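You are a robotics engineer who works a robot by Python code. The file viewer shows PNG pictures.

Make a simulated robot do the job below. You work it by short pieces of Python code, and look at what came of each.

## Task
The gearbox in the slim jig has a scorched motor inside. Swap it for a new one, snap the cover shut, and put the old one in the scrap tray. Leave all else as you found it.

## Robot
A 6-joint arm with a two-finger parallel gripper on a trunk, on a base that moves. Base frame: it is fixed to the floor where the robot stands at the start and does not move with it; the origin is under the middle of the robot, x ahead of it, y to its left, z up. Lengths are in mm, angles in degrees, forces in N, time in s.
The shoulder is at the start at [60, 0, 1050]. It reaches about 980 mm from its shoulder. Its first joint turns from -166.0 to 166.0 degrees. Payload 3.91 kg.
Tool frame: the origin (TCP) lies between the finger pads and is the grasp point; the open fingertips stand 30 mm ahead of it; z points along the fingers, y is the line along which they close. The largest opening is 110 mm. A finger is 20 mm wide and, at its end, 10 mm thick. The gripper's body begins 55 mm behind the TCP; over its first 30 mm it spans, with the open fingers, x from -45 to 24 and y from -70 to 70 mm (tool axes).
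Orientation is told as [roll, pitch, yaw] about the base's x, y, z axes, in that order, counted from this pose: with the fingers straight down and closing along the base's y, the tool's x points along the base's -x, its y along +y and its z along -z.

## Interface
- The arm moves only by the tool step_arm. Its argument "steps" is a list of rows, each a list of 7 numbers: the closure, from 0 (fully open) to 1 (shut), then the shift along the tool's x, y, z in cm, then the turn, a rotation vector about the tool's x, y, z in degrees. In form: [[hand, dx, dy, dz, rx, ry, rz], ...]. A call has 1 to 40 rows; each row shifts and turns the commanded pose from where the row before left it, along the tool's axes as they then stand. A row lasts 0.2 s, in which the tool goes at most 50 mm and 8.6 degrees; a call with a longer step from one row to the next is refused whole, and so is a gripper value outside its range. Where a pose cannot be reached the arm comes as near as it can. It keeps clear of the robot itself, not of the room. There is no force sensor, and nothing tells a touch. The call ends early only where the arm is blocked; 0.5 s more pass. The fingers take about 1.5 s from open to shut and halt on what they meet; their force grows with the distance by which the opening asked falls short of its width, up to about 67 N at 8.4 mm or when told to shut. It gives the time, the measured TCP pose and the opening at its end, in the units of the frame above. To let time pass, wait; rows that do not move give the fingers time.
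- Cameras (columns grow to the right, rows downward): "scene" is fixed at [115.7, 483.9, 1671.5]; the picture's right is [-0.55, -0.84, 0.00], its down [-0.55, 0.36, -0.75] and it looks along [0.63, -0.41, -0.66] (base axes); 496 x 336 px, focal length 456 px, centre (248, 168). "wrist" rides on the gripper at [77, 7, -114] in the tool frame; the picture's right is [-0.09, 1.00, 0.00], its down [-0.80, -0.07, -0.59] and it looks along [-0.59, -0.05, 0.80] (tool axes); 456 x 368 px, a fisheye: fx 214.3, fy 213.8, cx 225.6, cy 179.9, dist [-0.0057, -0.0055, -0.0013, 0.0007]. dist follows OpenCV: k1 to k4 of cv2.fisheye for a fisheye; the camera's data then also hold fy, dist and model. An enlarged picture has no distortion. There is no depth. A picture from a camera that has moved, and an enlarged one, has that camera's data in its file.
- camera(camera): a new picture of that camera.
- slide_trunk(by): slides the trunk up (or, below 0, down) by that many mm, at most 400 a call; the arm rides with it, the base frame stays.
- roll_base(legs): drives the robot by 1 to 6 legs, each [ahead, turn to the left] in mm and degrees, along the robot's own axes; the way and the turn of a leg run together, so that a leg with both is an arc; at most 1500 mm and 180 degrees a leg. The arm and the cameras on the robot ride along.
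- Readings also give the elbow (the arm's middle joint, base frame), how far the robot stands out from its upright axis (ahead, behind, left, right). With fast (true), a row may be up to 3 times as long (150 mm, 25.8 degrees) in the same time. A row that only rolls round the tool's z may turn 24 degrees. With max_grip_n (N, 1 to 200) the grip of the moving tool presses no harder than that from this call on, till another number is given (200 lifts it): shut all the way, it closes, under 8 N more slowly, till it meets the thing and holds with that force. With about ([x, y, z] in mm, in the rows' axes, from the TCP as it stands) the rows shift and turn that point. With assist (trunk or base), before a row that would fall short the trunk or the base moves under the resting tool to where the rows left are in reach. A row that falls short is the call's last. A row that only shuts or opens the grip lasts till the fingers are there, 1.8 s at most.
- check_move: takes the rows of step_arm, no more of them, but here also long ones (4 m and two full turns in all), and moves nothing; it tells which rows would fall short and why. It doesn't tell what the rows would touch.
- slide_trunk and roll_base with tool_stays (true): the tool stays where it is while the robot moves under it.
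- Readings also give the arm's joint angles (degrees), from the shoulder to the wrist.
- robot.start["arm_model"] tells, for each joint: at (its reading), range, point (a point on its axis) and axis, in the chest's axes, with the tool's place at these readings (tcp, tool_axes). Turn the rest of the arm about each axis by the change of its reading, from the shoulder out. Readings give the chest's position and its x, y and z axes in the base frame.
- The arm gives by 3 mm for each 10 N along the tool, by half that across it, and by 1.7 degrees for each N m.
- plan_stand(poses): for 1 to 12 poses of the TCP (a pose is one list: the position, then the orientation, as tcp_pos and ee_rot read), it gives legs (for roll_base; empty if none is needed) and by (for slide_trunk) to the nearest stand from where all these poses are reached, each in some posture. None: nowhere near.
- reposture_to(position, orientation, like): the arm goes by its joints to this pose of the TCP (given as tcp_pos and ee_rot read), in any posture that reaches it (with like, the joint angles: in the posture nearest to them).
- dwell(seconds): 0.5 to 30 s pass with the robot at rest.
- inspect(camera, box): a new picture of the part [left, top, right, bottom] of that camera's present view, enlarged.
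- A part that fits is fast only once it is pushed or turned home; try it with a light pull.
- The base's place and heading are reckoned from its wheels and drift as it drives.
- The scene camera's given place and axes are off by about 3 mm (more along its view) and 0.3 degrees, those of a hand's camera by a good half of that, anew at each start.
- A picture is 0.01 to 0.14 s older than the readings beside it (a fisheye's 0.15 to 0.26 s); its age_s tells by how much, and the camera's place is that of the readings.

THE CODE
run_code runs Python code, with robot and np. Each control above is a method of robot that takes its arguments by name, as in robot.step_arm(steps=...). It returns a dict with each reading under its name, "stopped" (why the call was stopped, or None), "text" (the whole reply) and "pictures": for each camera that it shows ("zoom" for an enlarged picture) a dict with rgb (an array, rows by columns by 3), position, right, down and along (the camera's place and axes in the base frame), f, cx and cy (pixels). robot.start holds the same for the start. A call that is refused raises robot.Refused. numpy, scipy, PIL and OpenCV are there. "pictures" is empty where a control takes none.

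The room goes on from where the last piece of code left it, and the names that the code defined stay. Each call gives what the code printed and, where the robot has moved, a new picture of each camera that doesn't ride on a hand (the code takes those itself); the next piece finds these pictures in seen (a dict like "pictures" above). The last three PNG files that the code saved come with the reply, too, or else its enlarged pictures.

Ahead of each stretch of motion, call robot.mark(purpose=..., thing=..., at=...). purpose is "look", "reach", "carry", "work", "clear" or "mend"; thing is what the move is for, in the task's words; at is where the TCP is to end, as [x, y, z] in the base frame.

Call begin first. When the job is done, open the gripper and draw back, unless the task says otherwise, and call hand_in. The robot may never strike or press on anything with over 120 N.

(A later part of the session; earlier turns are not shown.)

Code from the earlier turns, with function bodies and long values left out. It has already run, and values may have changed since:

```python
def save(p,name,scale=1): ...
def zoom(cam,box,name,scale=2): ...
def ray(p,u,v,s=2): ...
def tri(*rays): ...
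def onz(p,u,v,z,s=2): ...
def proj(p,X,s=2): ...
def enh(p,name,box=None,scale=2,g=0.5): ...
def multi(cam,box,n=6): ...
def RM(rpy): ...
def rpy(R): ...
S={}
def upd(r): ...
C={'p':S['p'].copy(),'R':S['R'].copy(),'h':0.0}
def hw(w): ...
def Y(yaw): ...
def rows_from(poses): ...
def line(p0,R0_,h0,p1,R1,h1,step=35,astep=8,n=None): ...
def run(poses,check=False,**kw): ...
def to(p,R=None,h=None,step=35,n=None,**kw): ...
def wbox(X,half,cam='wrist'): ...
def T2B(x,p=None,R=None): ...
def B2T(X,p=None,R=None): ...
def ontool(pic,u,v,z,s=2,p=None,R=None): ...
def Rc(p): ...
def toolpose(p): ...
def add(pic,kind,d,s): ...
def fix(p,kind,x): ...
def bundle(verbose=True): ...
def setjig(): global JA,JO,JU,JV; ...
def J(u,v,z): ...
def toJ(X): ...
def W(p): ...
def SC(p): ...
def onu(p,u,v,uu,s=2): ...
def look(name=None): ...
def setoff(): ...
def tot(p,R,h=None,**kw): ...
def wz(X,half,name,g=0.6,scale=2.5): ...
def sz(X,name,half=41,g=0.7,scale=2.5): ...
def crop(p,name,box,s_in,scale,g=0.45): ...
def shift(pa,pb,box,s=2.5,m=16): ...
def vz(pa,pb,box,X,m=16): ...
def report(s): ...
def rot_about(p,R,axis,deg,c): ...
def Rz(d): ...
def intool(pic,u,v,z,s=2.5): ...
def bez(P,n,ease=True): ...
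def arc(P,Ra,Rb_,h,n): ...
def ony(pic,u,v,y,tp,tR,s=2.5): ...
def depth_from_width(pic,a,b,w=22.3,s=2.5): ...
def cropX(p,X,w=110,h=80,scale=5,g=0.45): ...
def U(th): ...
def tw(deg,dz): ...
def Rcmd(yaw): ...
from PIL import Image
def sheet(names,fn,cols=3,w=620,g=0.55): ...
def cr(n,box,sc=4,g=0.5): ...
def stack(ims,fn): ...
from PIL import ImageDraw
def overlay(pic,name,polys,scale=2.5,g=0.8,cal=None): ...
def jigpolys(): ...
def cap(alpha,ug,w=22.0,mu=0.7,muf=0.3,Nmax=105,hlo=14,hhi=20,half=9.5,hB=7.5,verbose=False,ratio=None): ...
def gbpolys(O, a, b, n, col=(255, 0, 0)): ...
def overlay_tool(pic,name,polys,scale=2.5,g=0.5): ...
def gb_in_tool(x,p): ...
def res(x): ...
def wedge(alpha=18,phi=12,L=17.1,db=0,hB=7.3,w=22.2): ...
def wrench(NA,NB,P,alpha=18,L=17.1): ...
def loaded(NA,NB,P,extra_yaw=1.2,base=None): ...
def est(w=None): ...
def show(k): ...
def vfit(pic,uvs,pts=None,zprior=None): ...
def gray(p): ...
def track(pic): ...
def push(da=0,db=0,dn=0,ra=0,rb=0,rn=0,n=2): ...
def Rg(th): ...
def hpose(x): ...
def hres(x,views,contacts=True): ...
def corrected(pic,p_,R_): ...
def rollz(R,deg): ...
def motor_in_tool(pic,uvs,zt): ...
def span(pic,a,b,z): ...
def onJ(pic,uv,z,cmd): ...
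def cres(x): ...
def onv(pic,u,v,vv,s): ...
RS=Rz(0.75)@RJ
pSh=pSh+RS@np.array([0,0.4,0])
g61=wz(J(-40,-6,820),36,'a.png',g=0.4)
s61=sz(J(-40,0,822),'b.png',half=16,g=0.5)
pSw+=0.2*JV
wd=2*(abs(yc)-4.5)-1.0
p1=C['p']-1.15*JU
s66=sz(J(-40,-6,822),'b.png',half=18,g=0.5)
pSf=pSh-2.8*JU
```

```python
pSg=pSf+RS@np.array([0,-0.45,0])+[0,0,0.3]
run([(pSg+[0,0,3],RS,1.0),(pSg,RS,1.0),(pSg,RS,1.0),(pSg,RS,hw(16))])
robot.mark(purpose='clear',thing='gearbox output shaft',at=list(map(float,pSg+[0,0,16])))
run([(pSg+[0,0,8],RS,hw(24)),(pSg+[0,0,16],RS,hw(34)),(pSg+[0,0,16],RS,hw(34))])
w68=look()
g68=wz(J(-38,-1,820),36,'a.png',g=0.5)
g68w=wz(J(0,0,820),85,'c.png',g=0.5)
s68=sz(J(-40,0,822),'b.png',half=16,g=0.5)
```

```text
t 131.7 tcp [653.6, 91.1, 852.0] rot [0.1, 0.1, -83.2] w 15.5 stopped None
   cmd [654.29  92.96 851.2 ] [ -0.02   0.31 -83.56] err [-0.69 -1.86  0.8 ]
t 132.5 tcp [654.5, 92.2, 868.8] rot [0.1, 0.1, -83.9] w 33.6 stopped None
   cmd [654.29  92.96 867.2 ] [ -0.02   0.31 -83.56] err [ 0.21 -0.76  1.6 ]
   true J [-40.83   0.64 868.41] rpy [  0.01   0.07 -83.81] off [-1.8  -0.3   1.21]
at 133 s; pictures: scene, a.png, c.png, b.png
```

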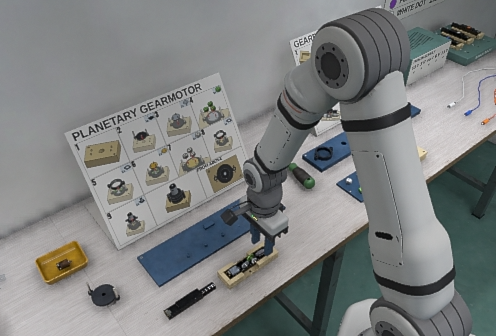

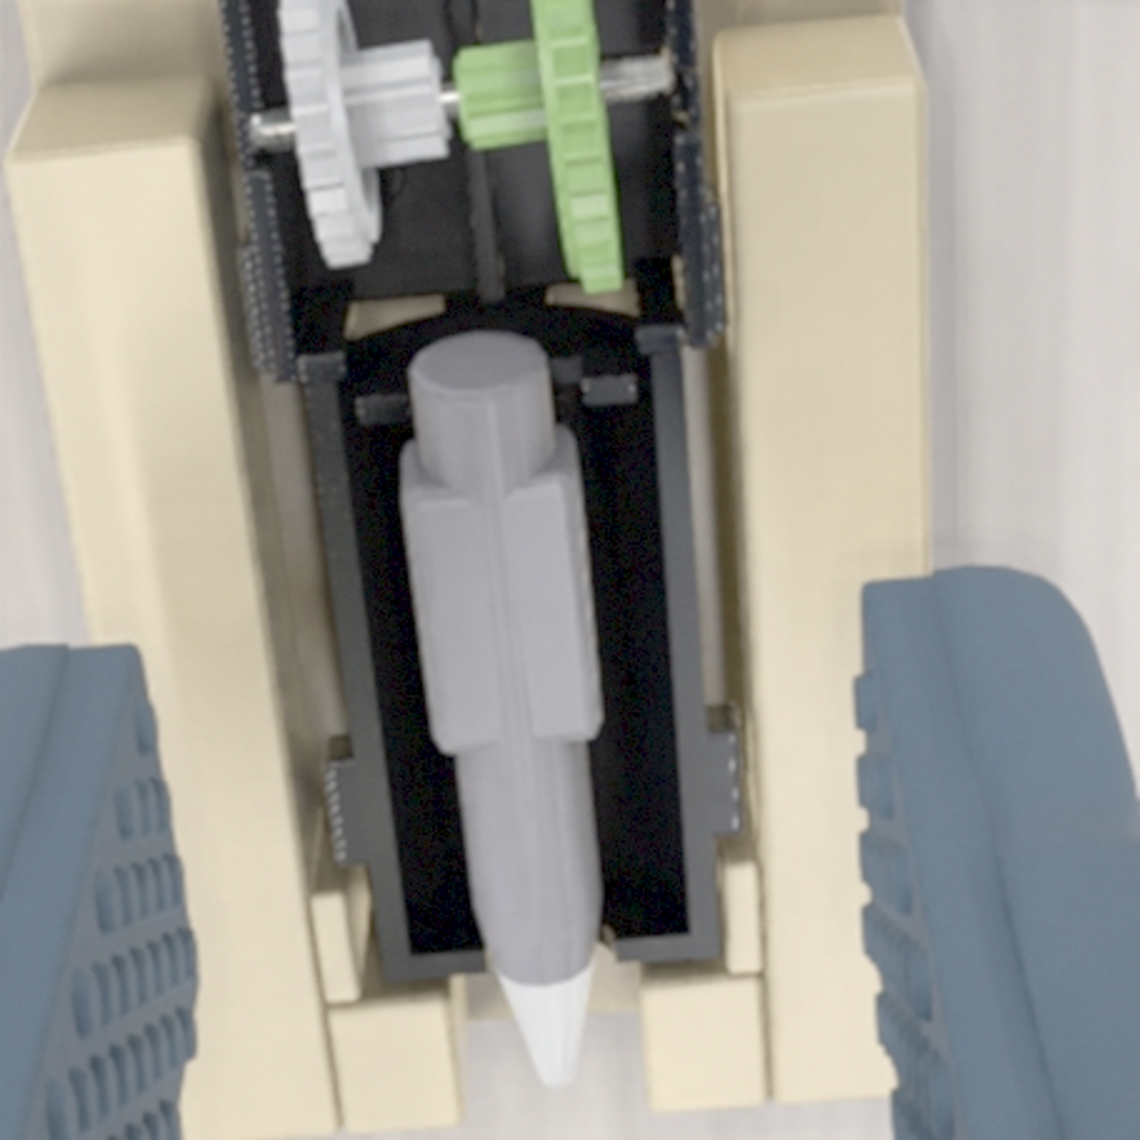

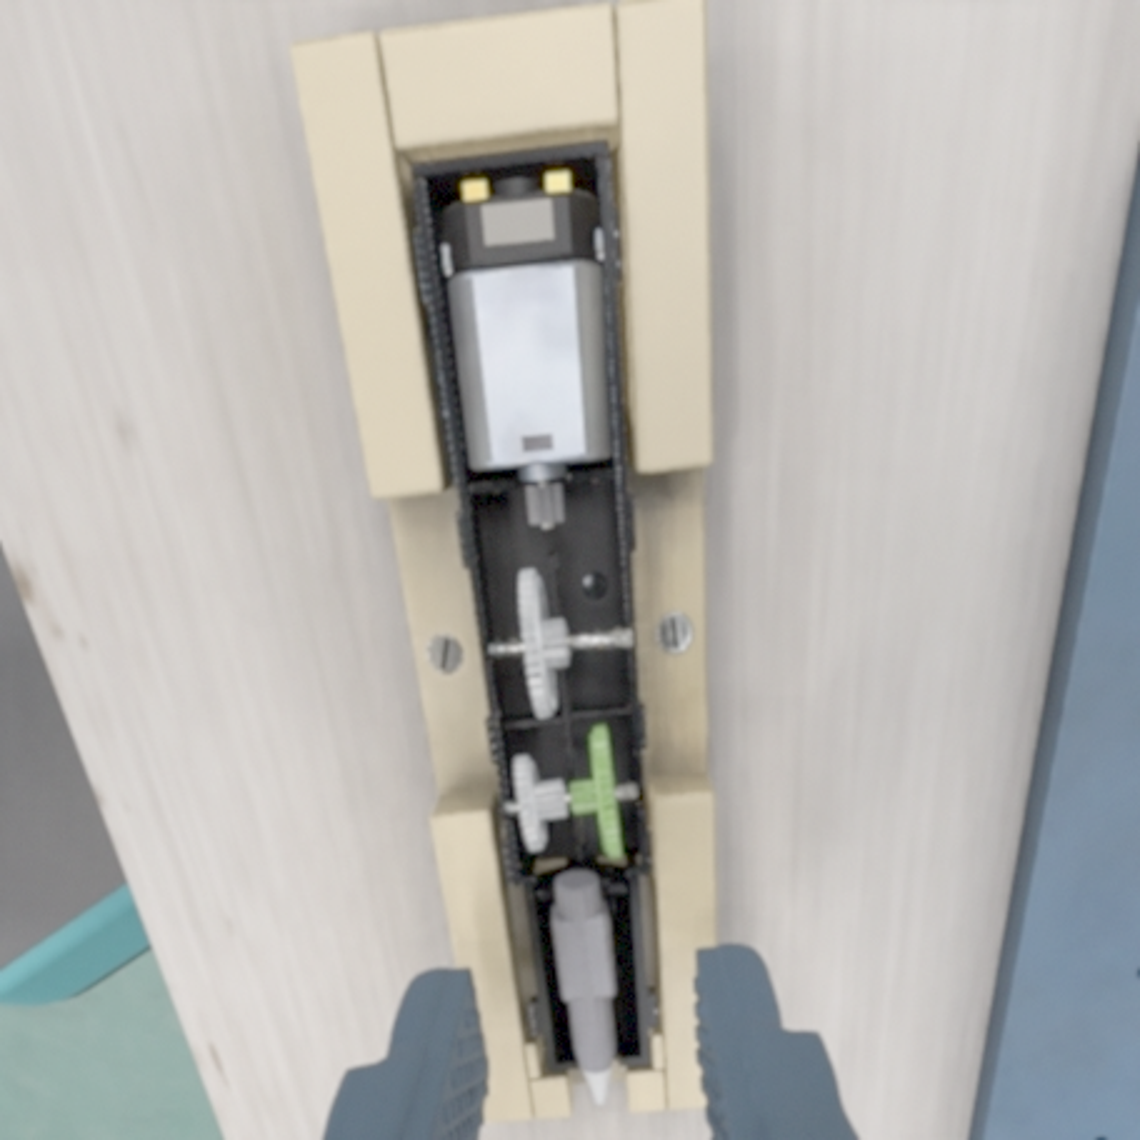

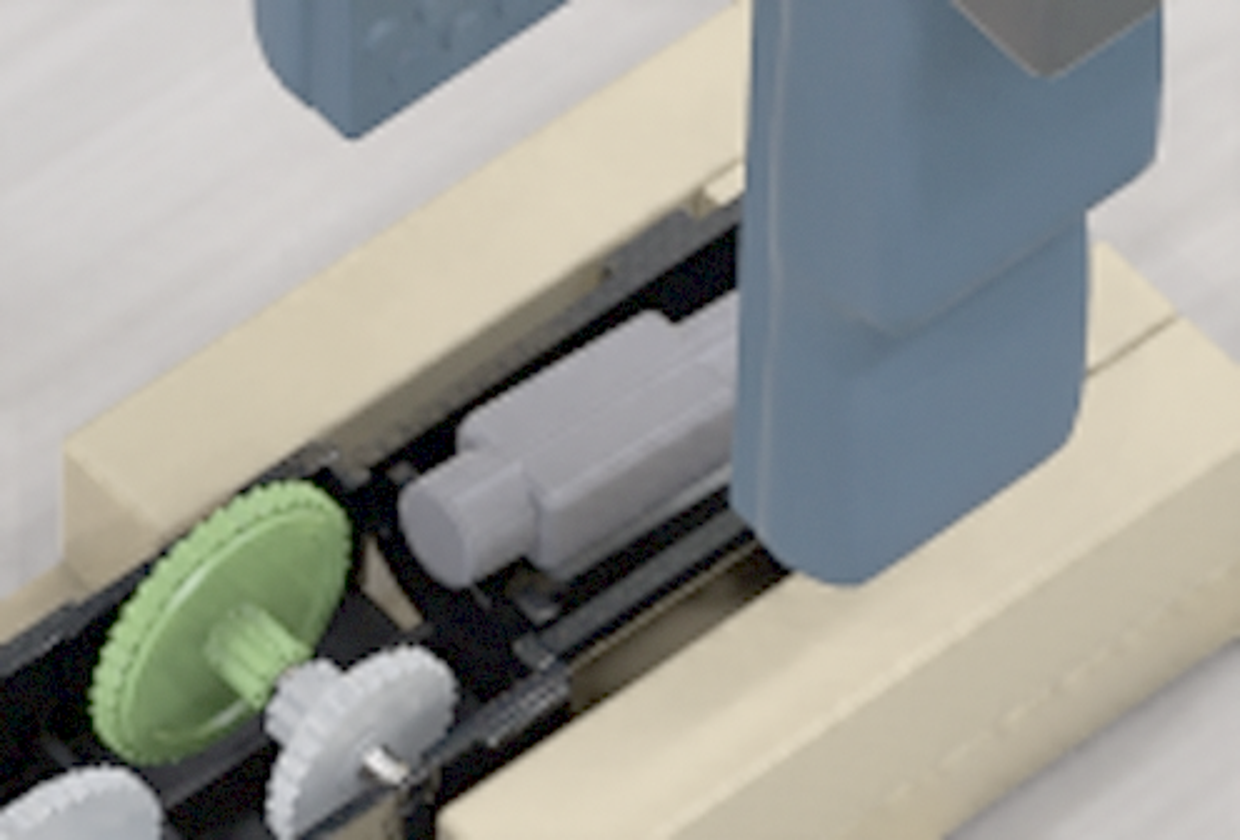

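```python
pts=[J(71.7,22.2,819.6),J(30,22.2,819.6),J(30,13.2,819.6),J(30,-13.2,819.6),J(30,-22.2,819.6),J(-12.4,22.2,819.6),J(-12.4,13.2,819.6),J(-12.4,-13.2,819.6),J(-12.4,-22.2,819.6),J(62.7,13.2,819.6),J(62.7,-13.2,819.6)]
uvs=[(293,45),(373,498),(445,492),(637,474),(711,467),(432,817),(493,811),(657,798),(716,792),(396,150),(618,124)]
p68,R68,r=vfit(g68w,uvs,pts); print('true-cmd',p68-C['p'],toJ(p68),r.x.round(2),(r.fun[:22]*2.5).round(0))
q68w=corrected(g68w,p68,R68); q68=corrected(g68,p68,R68)
for nm,a,b in [('stub',(480,362),(435,533)),('block front far',(598,736),(655,312)),('block rear near',(405,500),(545,520)),('tab near',(383,409),(534,598)),('tab far',(609,388),(402,470))]:
    X,e=tri(ray(q68,*a,2.5),ray(SC(s68),*b,2.5)); print(nm,toJ(X).round(2),e)
print('tip',[toJ(onz(q68,557,1083,z,2.5)).round(2) for z in (821,822,823)])
s68z=sz(J(-32,0,821),'a.png',half=9,g=0.4)
g68z=wz(J(-28,-1,821),16,'b.png',g=0.4)
```

```text
true-cmd [-0.87  0.44  0.26] [-40.19  -0.36 867.46] [ 0.93  0.74 -0.95  0.   -0.01 -0.13] [ 3. -1.  5.  2. -2.  1.  2. -1. -4. -1.  2. -0. -3.  1. -2.  0. -5.  1.
 -3. -0.  5. -1.]
stub [-22.56   0.07 825.15] [0.03, 0.03]
block front far [-43.57  -4.3  825.27] [0.03, 0.03]
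block rear near [-28.17   4.37 826.77] [0.62, 0.62]
tab near [-25.89   5.48 821.62] [0.06, 0.06]
tab far [-25.28  -6.24 822.75] [0.08, 0.08]
tip [array([-68.35,  -0.08, 821.  ]), array([-67.7 ,  -0.13, 822.  ]), array([-67.06,  -0.18, 823.  ])]
at 133 s; pictures: a.png, b.png
```

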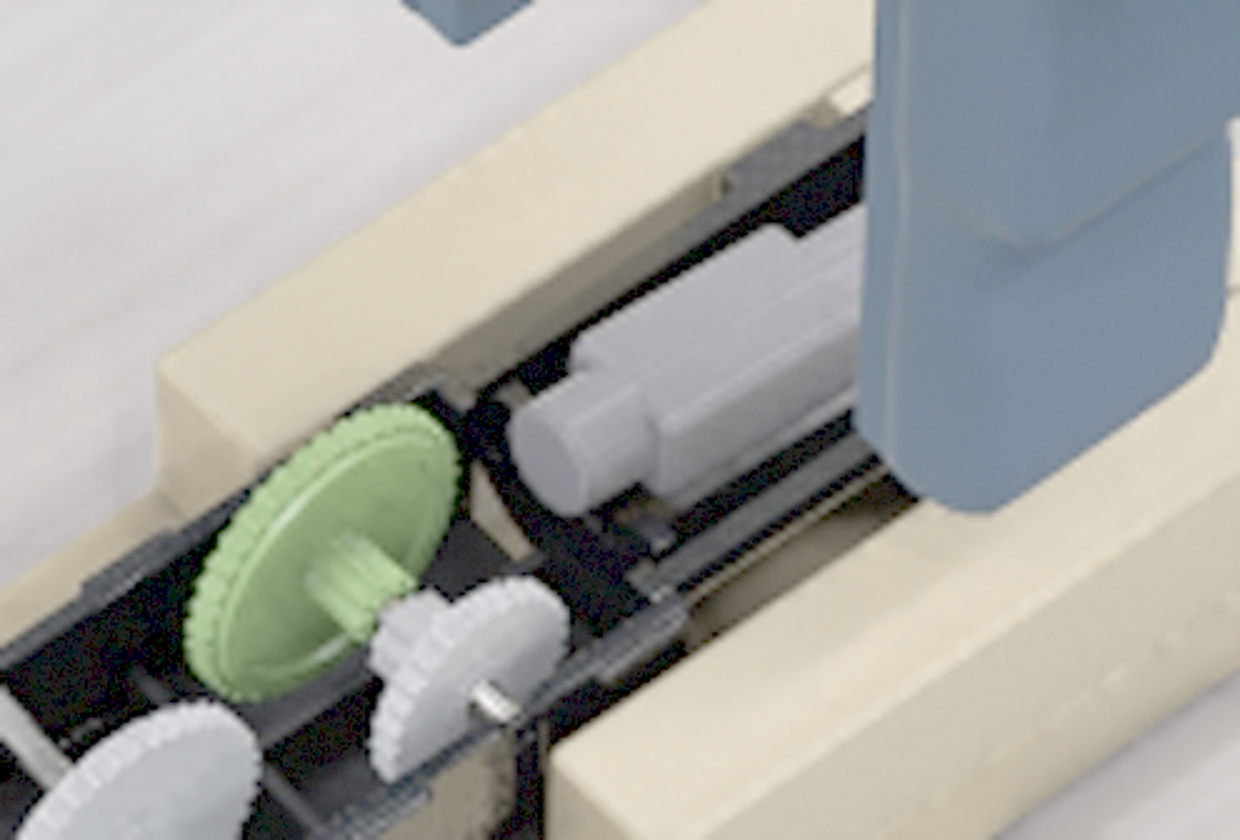

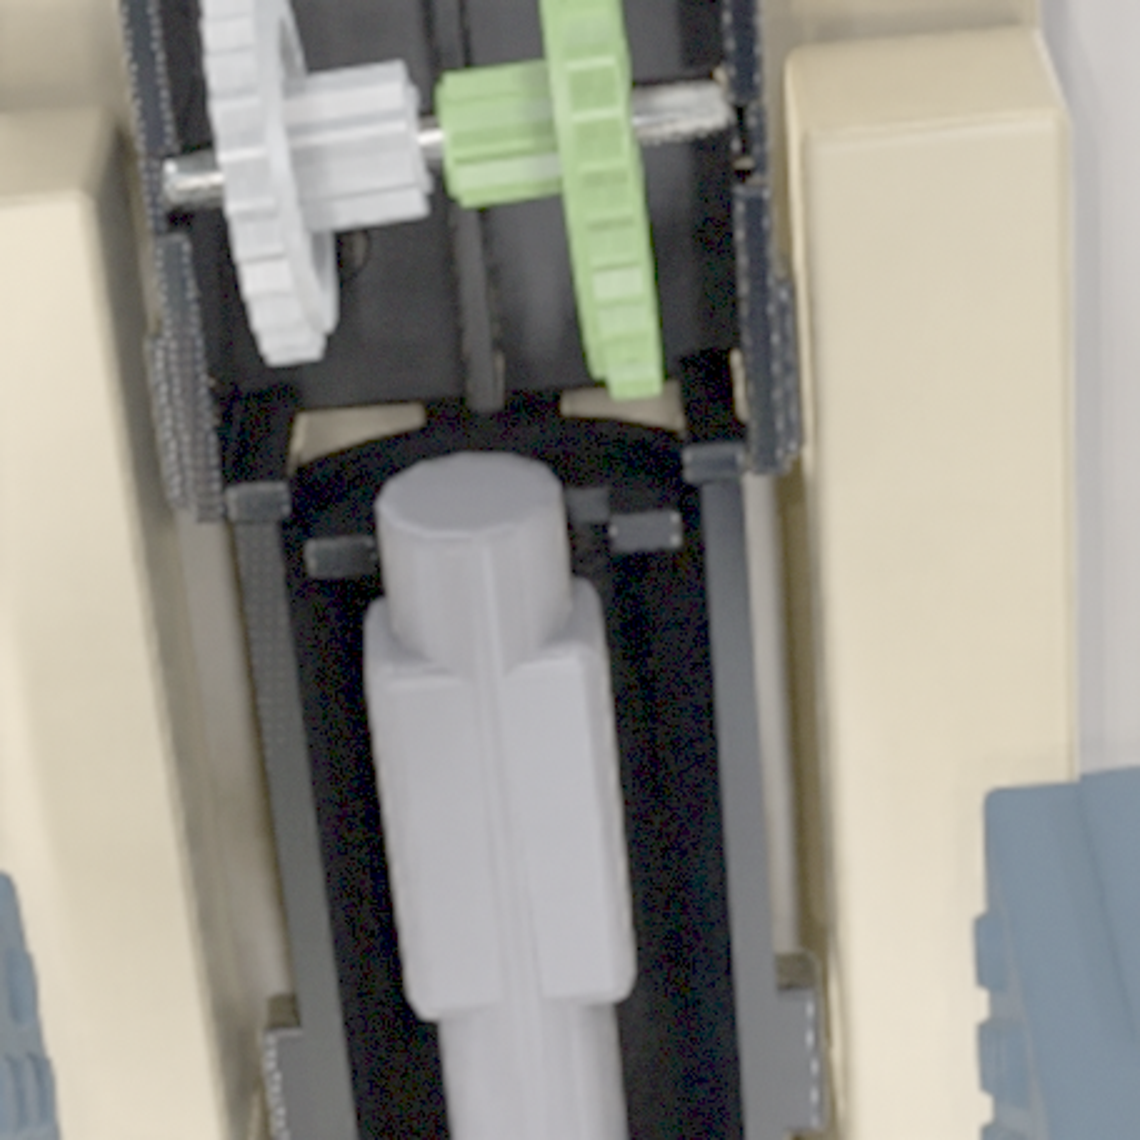

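```python
print(C['p'], S['p'], rpy(C['R']))
w=look('w.png')
pw=wz(J(-40,0,822),35,'a.png',g=0.6)
ps=sz(J(-40,0,822),'b.png',half=16)
```

```text
[654.29  92.96 867.2 ] [654.5  92.2 868.8] [ -0.02   0.31 -83.56]
   true J [-40.83   0.64 868.41] rpy [  0.01   0.07 -83.81] off [-1.8  -0.3   1.21]
at 133 s; pictures: w.png, a.png, b.png
```

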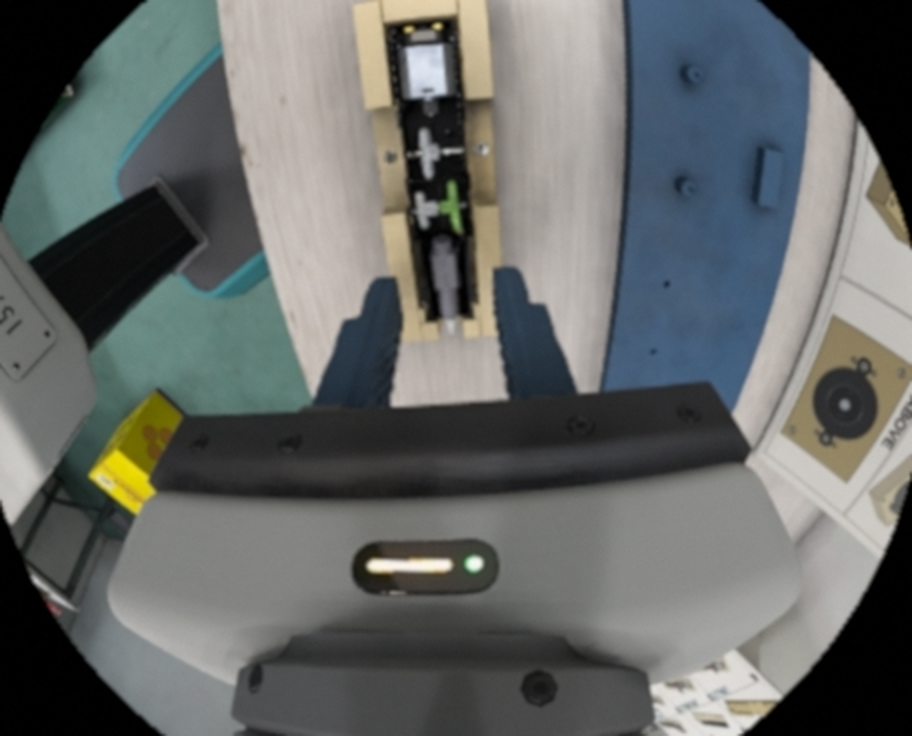

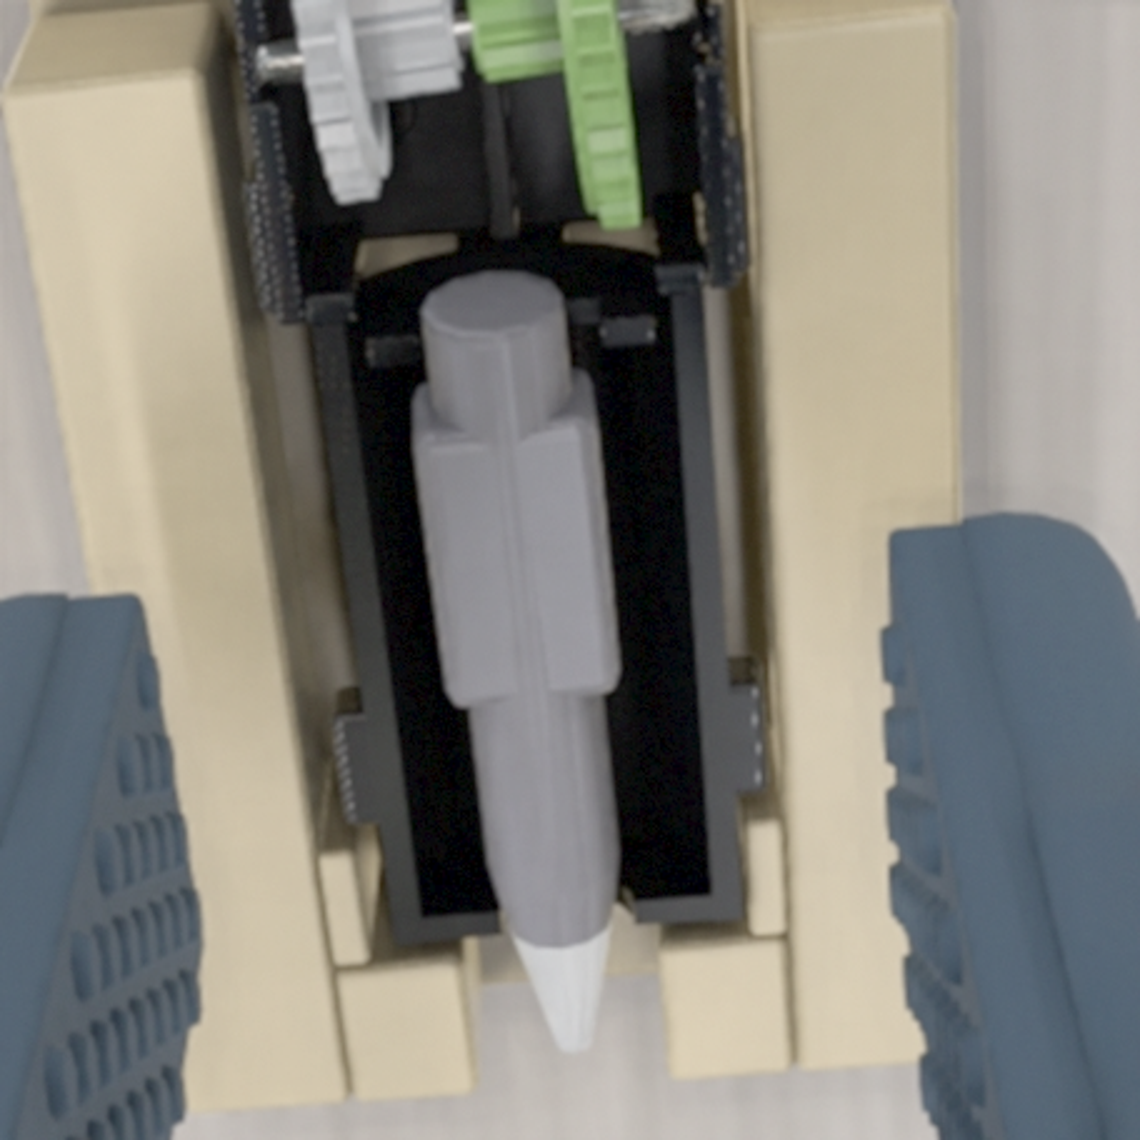

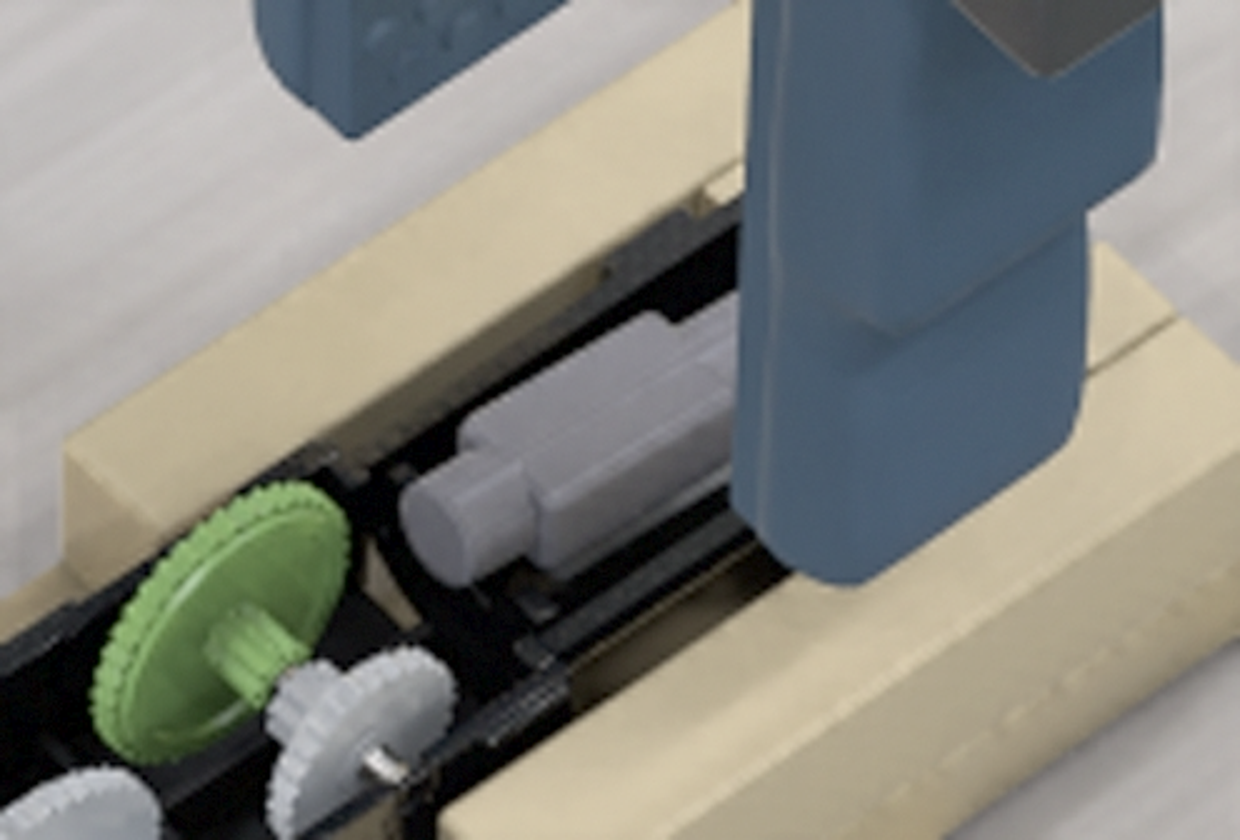

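```python
import os,glob
print(os.getcwd()); print(sorted(glob.glob('*.png'),key=os.path.getmtime))
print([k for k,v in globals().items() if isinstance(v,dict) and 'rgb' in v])
pw2=wz(J(-26,-0.5,822),14,'a.png',g=0.45)
ps2=sz(J(-27,0,822),'b.png',half=9,g=0.5)
```

```text
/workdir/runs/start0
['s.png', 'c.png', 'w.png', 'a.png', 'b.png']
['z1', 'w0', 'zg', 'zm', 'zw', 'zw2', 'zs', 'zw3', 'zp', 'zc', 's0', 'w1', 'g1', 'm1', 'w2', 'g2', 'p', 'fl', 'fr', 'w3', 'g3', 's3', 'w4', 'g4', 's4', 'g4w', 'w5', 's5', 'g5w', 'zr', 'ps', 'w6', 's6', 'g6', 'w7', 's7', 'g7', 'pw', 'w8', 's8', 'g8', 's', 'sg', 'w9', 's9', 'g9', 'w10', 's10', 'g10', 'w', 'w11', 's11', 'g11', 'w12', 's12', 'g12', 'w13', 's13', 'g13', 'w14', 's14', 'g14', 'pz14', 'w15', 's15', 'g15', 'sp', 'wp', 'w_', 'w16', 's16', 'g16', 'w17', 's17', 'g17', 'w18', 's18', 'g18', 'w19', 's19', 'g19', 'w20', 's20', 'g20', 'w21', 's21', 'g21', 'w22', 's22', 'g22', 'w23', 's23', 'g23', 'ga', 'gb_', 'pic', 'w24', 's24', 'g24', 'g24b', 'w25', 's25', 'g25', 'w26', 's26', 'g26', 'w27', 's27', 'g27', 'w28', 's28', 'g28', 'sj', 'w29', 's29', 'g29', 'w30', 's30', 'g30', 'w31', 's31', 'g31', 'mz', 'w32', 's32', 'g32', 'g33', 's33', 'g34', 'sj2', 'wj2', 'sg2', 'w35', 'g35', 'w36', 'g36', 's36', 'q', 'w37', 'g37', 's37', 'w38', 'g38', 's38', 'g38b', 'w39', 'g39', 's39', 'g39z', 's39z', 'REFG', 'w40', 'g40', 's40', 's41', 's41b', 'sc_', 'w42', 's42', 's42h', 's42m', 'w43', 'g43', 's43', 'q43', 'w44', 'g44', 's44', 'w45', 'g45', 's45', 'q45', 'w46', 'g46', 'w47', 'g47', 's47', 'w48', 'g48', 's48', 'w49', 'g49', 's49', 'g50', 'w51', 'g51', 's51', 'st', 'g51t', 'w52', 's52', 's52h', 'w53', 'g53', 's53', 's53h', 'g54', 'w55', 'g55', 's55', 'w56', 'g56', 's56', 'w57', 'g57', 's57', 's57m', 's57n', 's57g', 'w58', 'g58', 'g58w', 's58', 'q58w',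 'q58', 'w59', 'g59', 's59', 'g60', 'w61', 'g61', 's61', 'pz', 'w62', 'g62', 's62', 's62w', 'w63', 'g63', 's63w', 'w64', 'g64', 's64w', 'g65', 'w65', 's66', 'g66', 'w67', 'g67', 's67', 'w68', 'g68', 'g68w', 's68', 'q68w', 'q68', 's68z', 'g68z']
at 133 s; pictures: a.png, b.png
```

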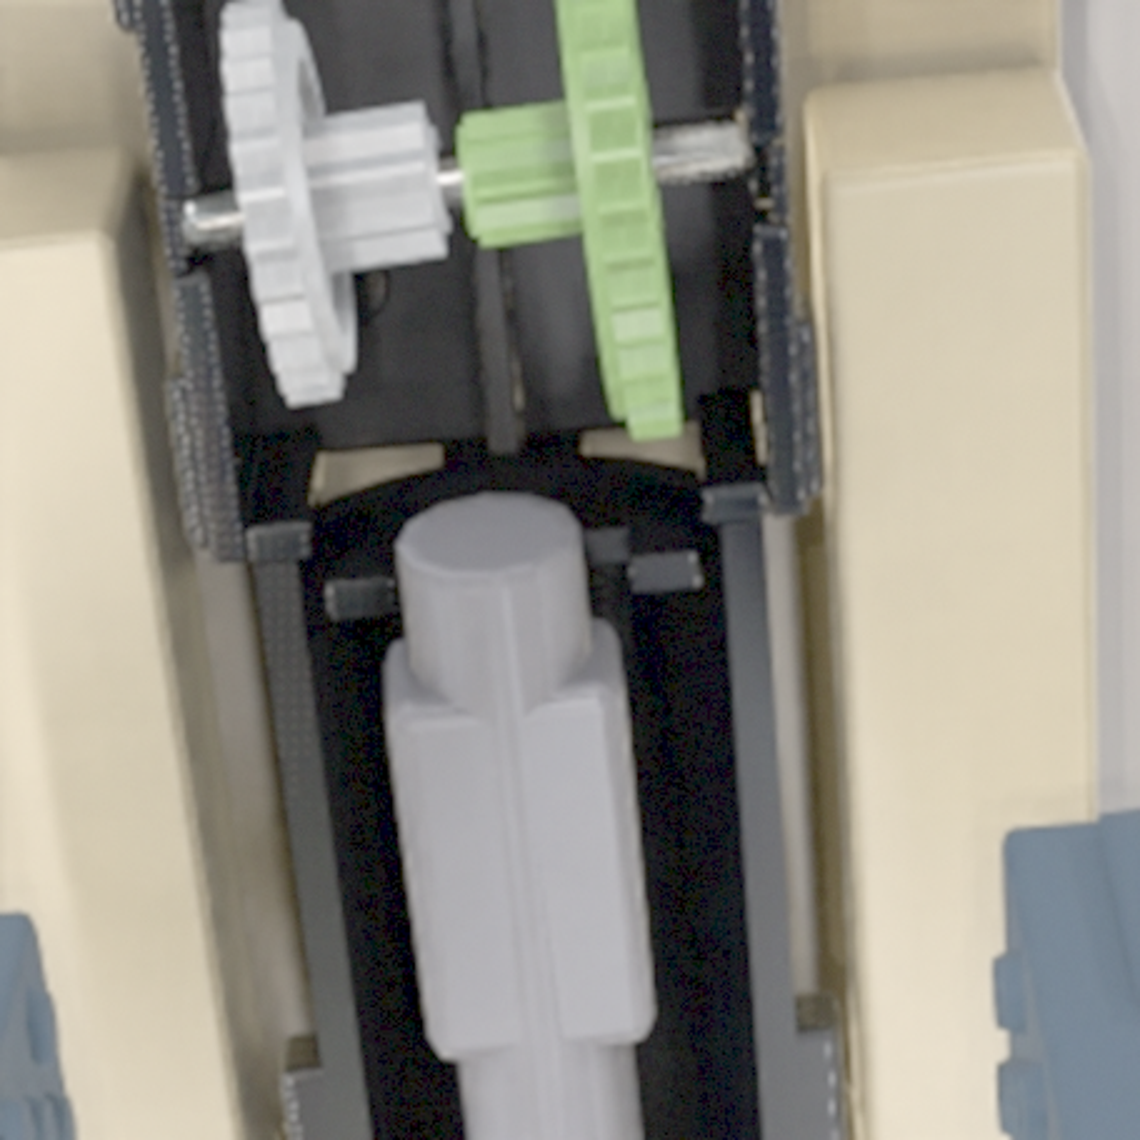

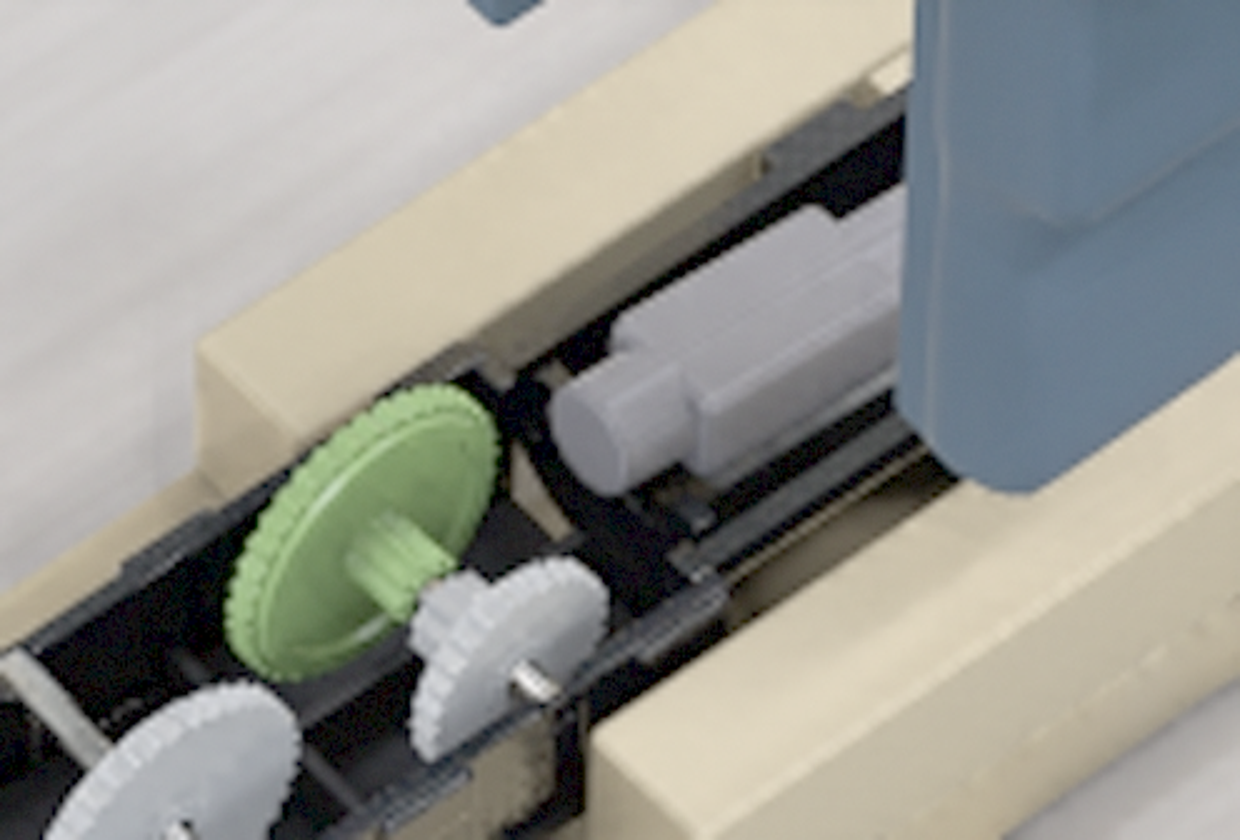

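```python
def sheet(names,out,cols=3,w=520,g=0.55):
    ims=[]
    for n in names:
        a=((globals()[n]['rgb']/255.)**g*255).astype(np.uint8); im=Image.fromarray(a); im=im.resize((w,int(im.height*w/im.width)),Image.BICUBIC)
        ImageDraw.Draw(im).text((5,5),n,fill=(255,0,0)); ims.append(im)
    H=max(i.height for i in ims); rows=(len(ims)+cols-1)//cols
    o=Image.new('RGB',(w*cols,H*rows))
    for k,i in enumerate(ims): o.paste(i,((k%cols)*w,(k//cols)*H))
    o.save(out)
sheet(['g57','g58','g59','g60','g61','g62','g63','g64','g65'],'a.png')
sheet(['s57n','s58','s59','s61','s62','s66','s67','s68','REFG'],'b.png')
sheet(['g66','g67','g68','zc','zg','zp'],'c.png')
```

```text
at 133 s; pictures: a.png, b.png, c.png
```

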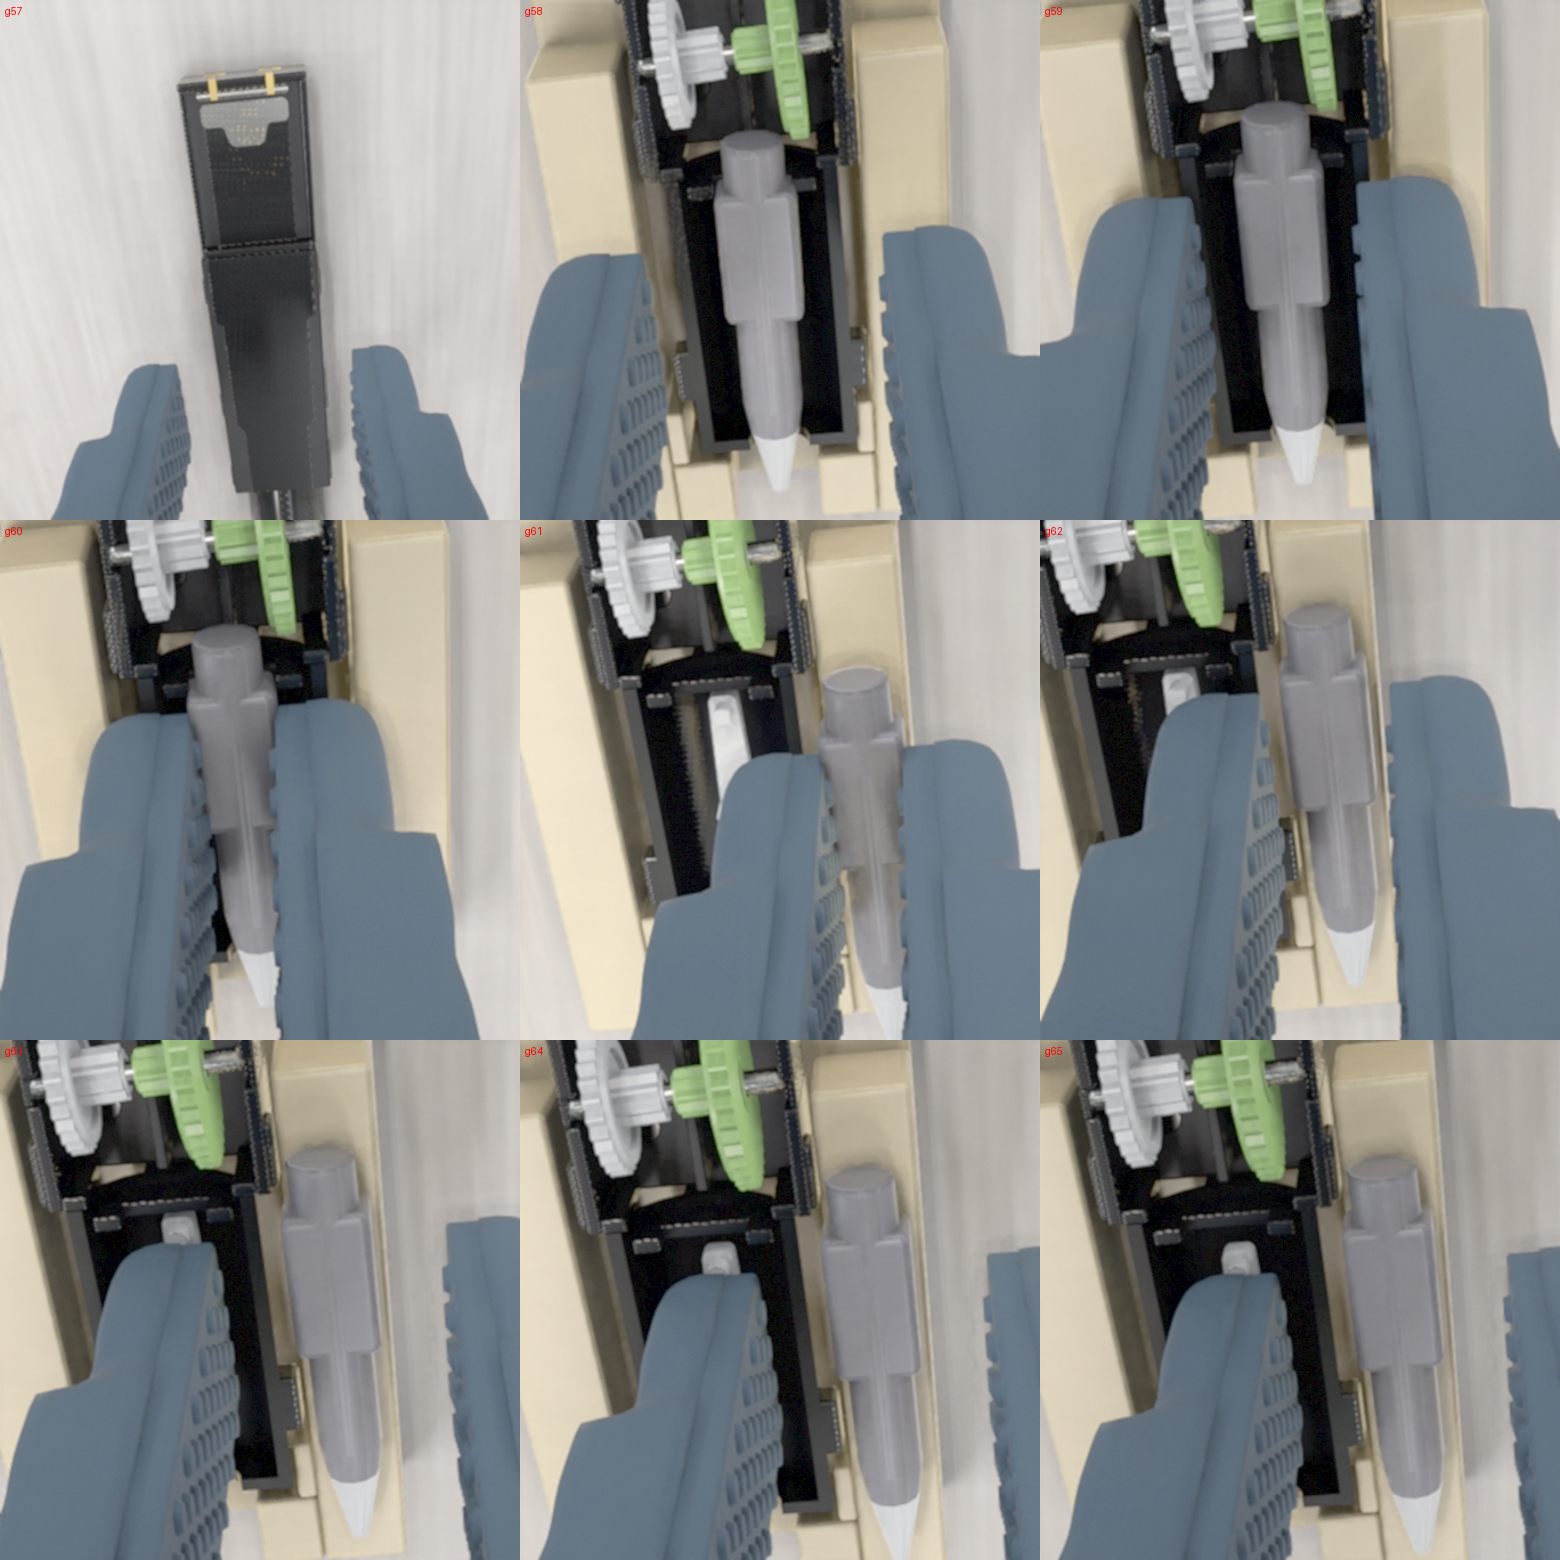

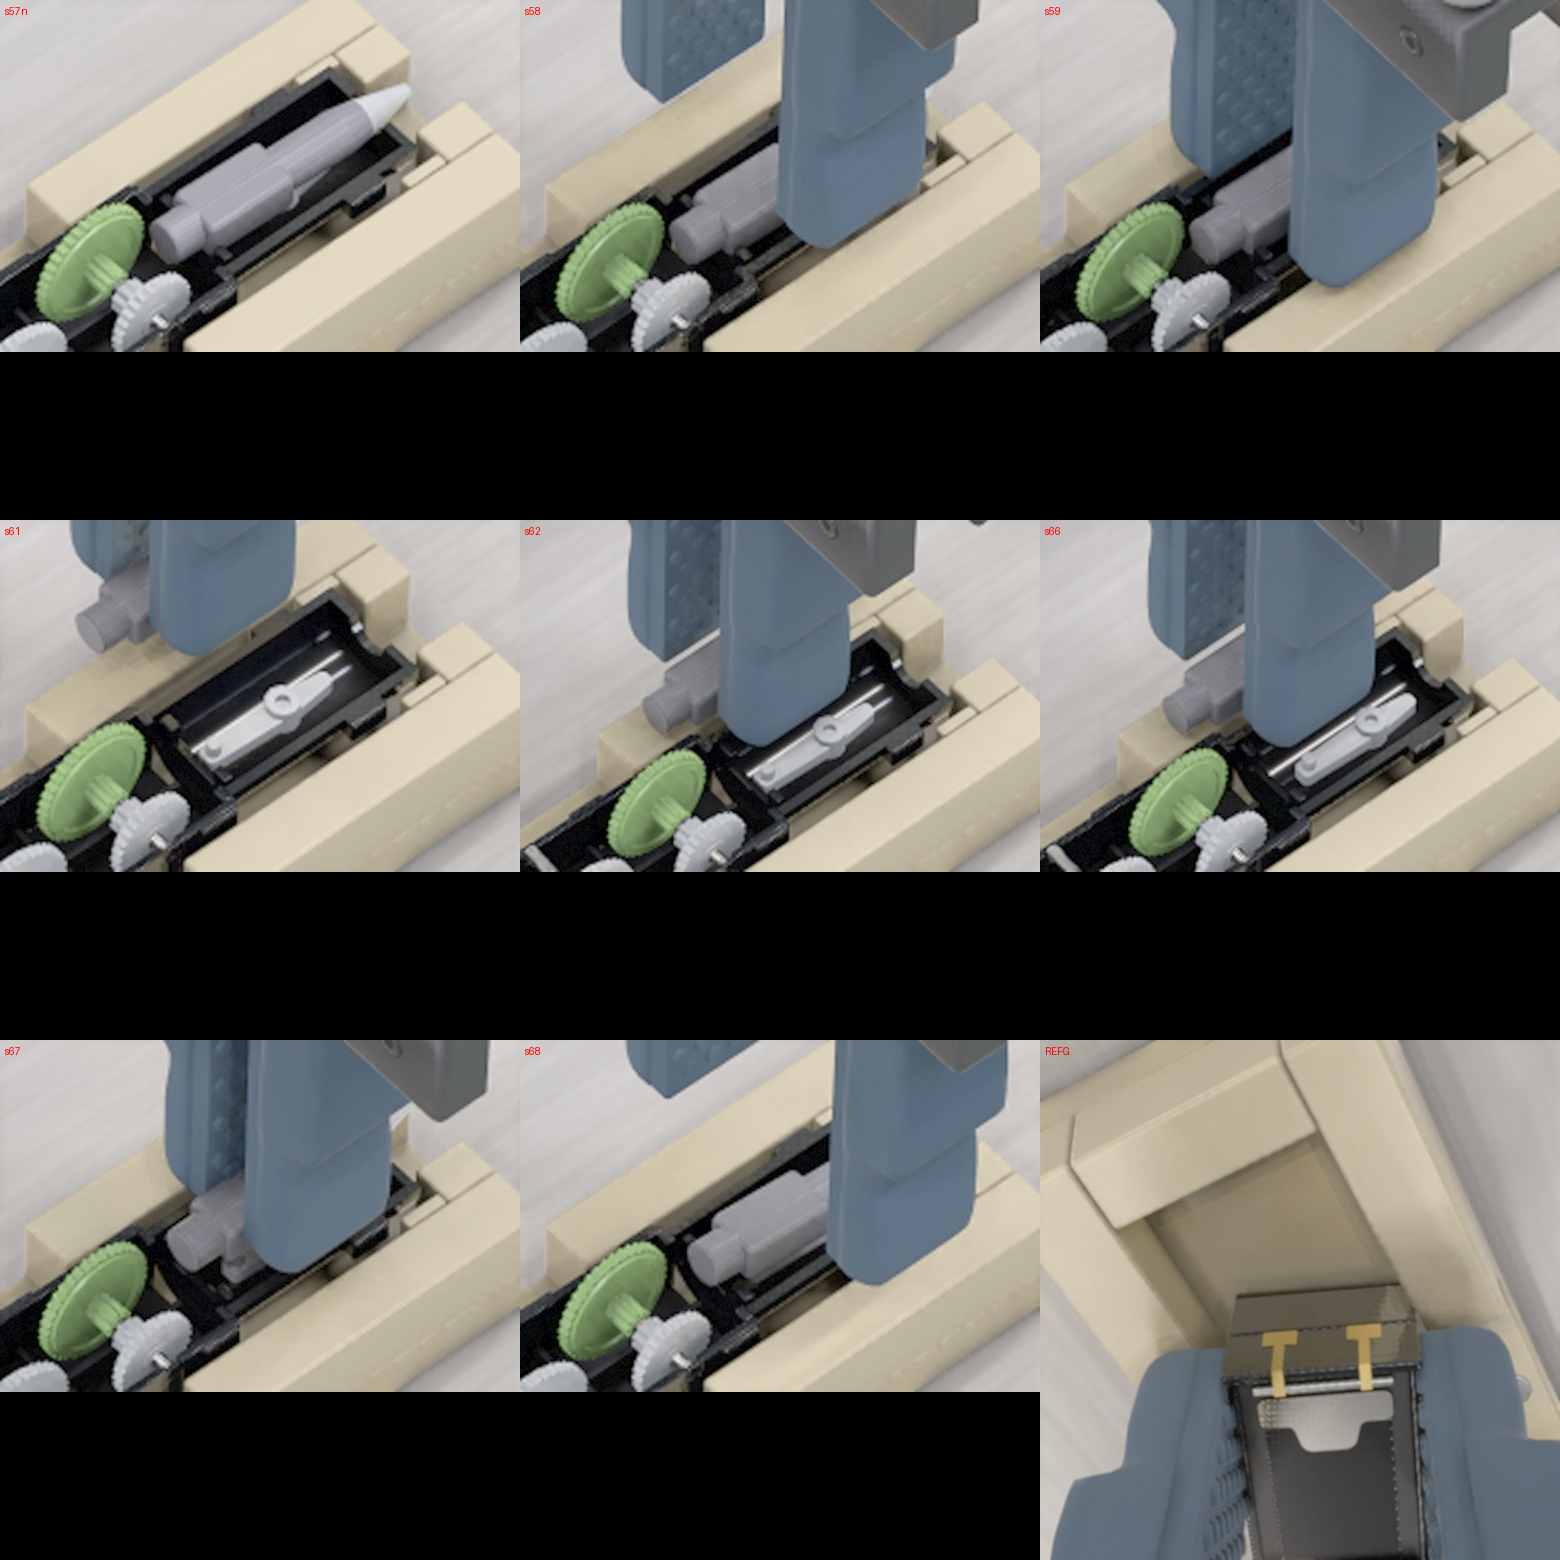

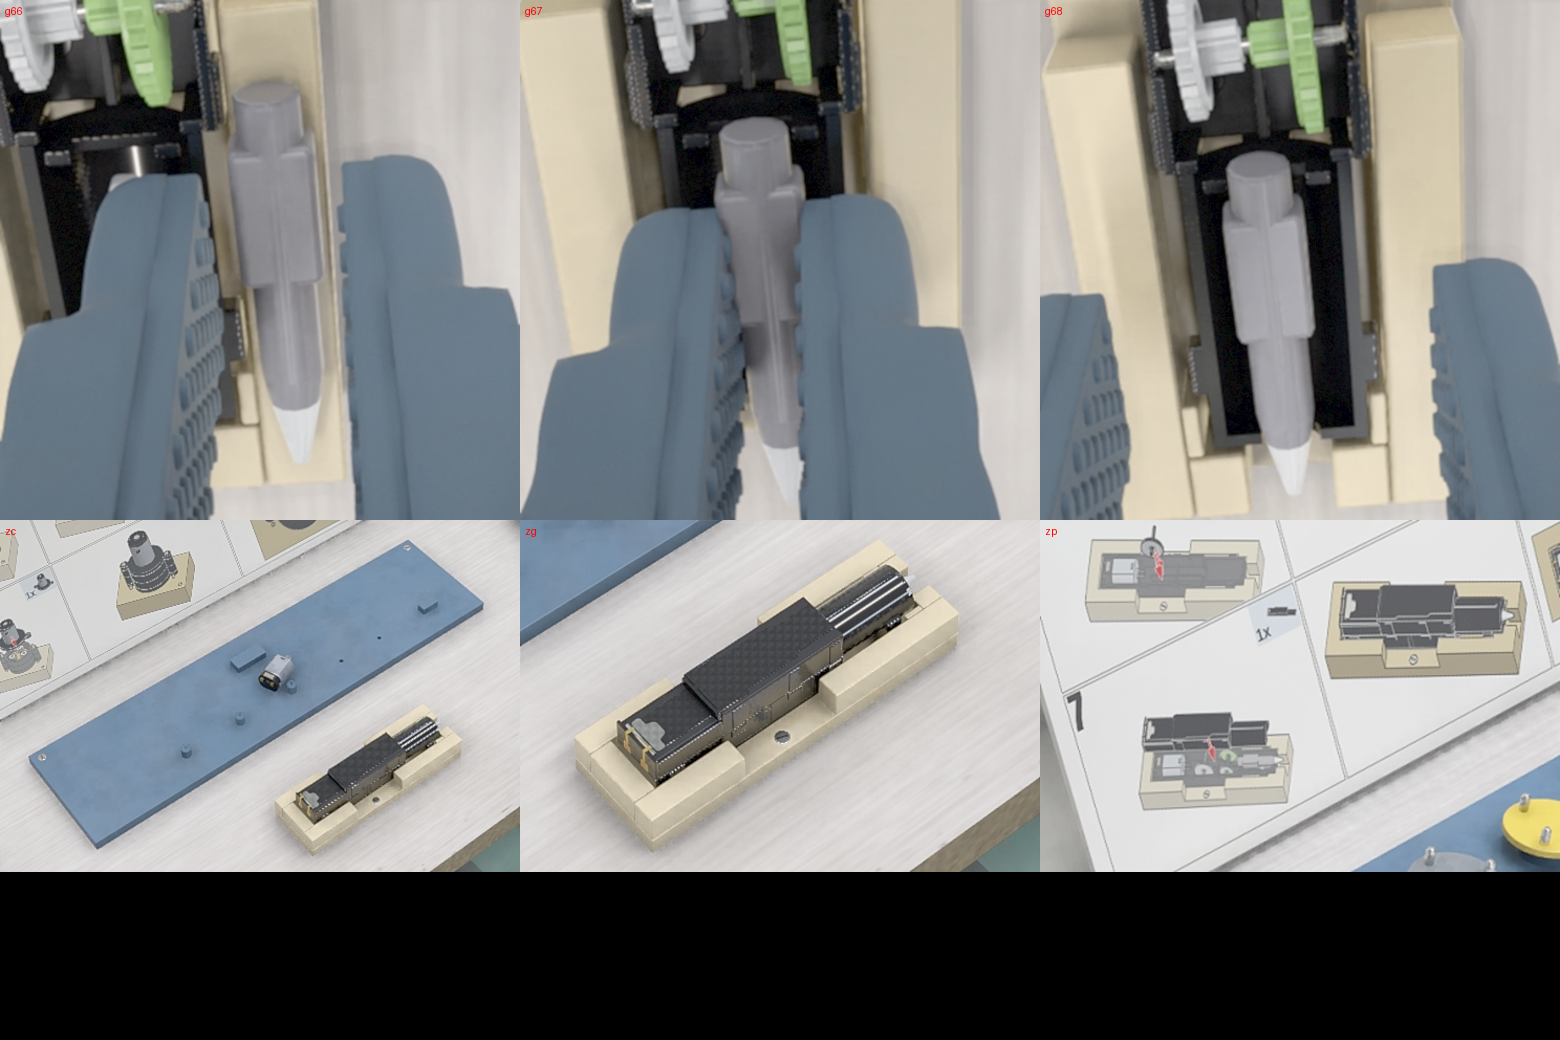

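```python
enh(g61,'a.png',None,2.5,0.6); enh(s61,'b.png',None,2.5,0.6); enh(s66,'c.png',None,2.5,0.6)
```

```text
at 133 s; pictures: a.png, b.png, c.png
```

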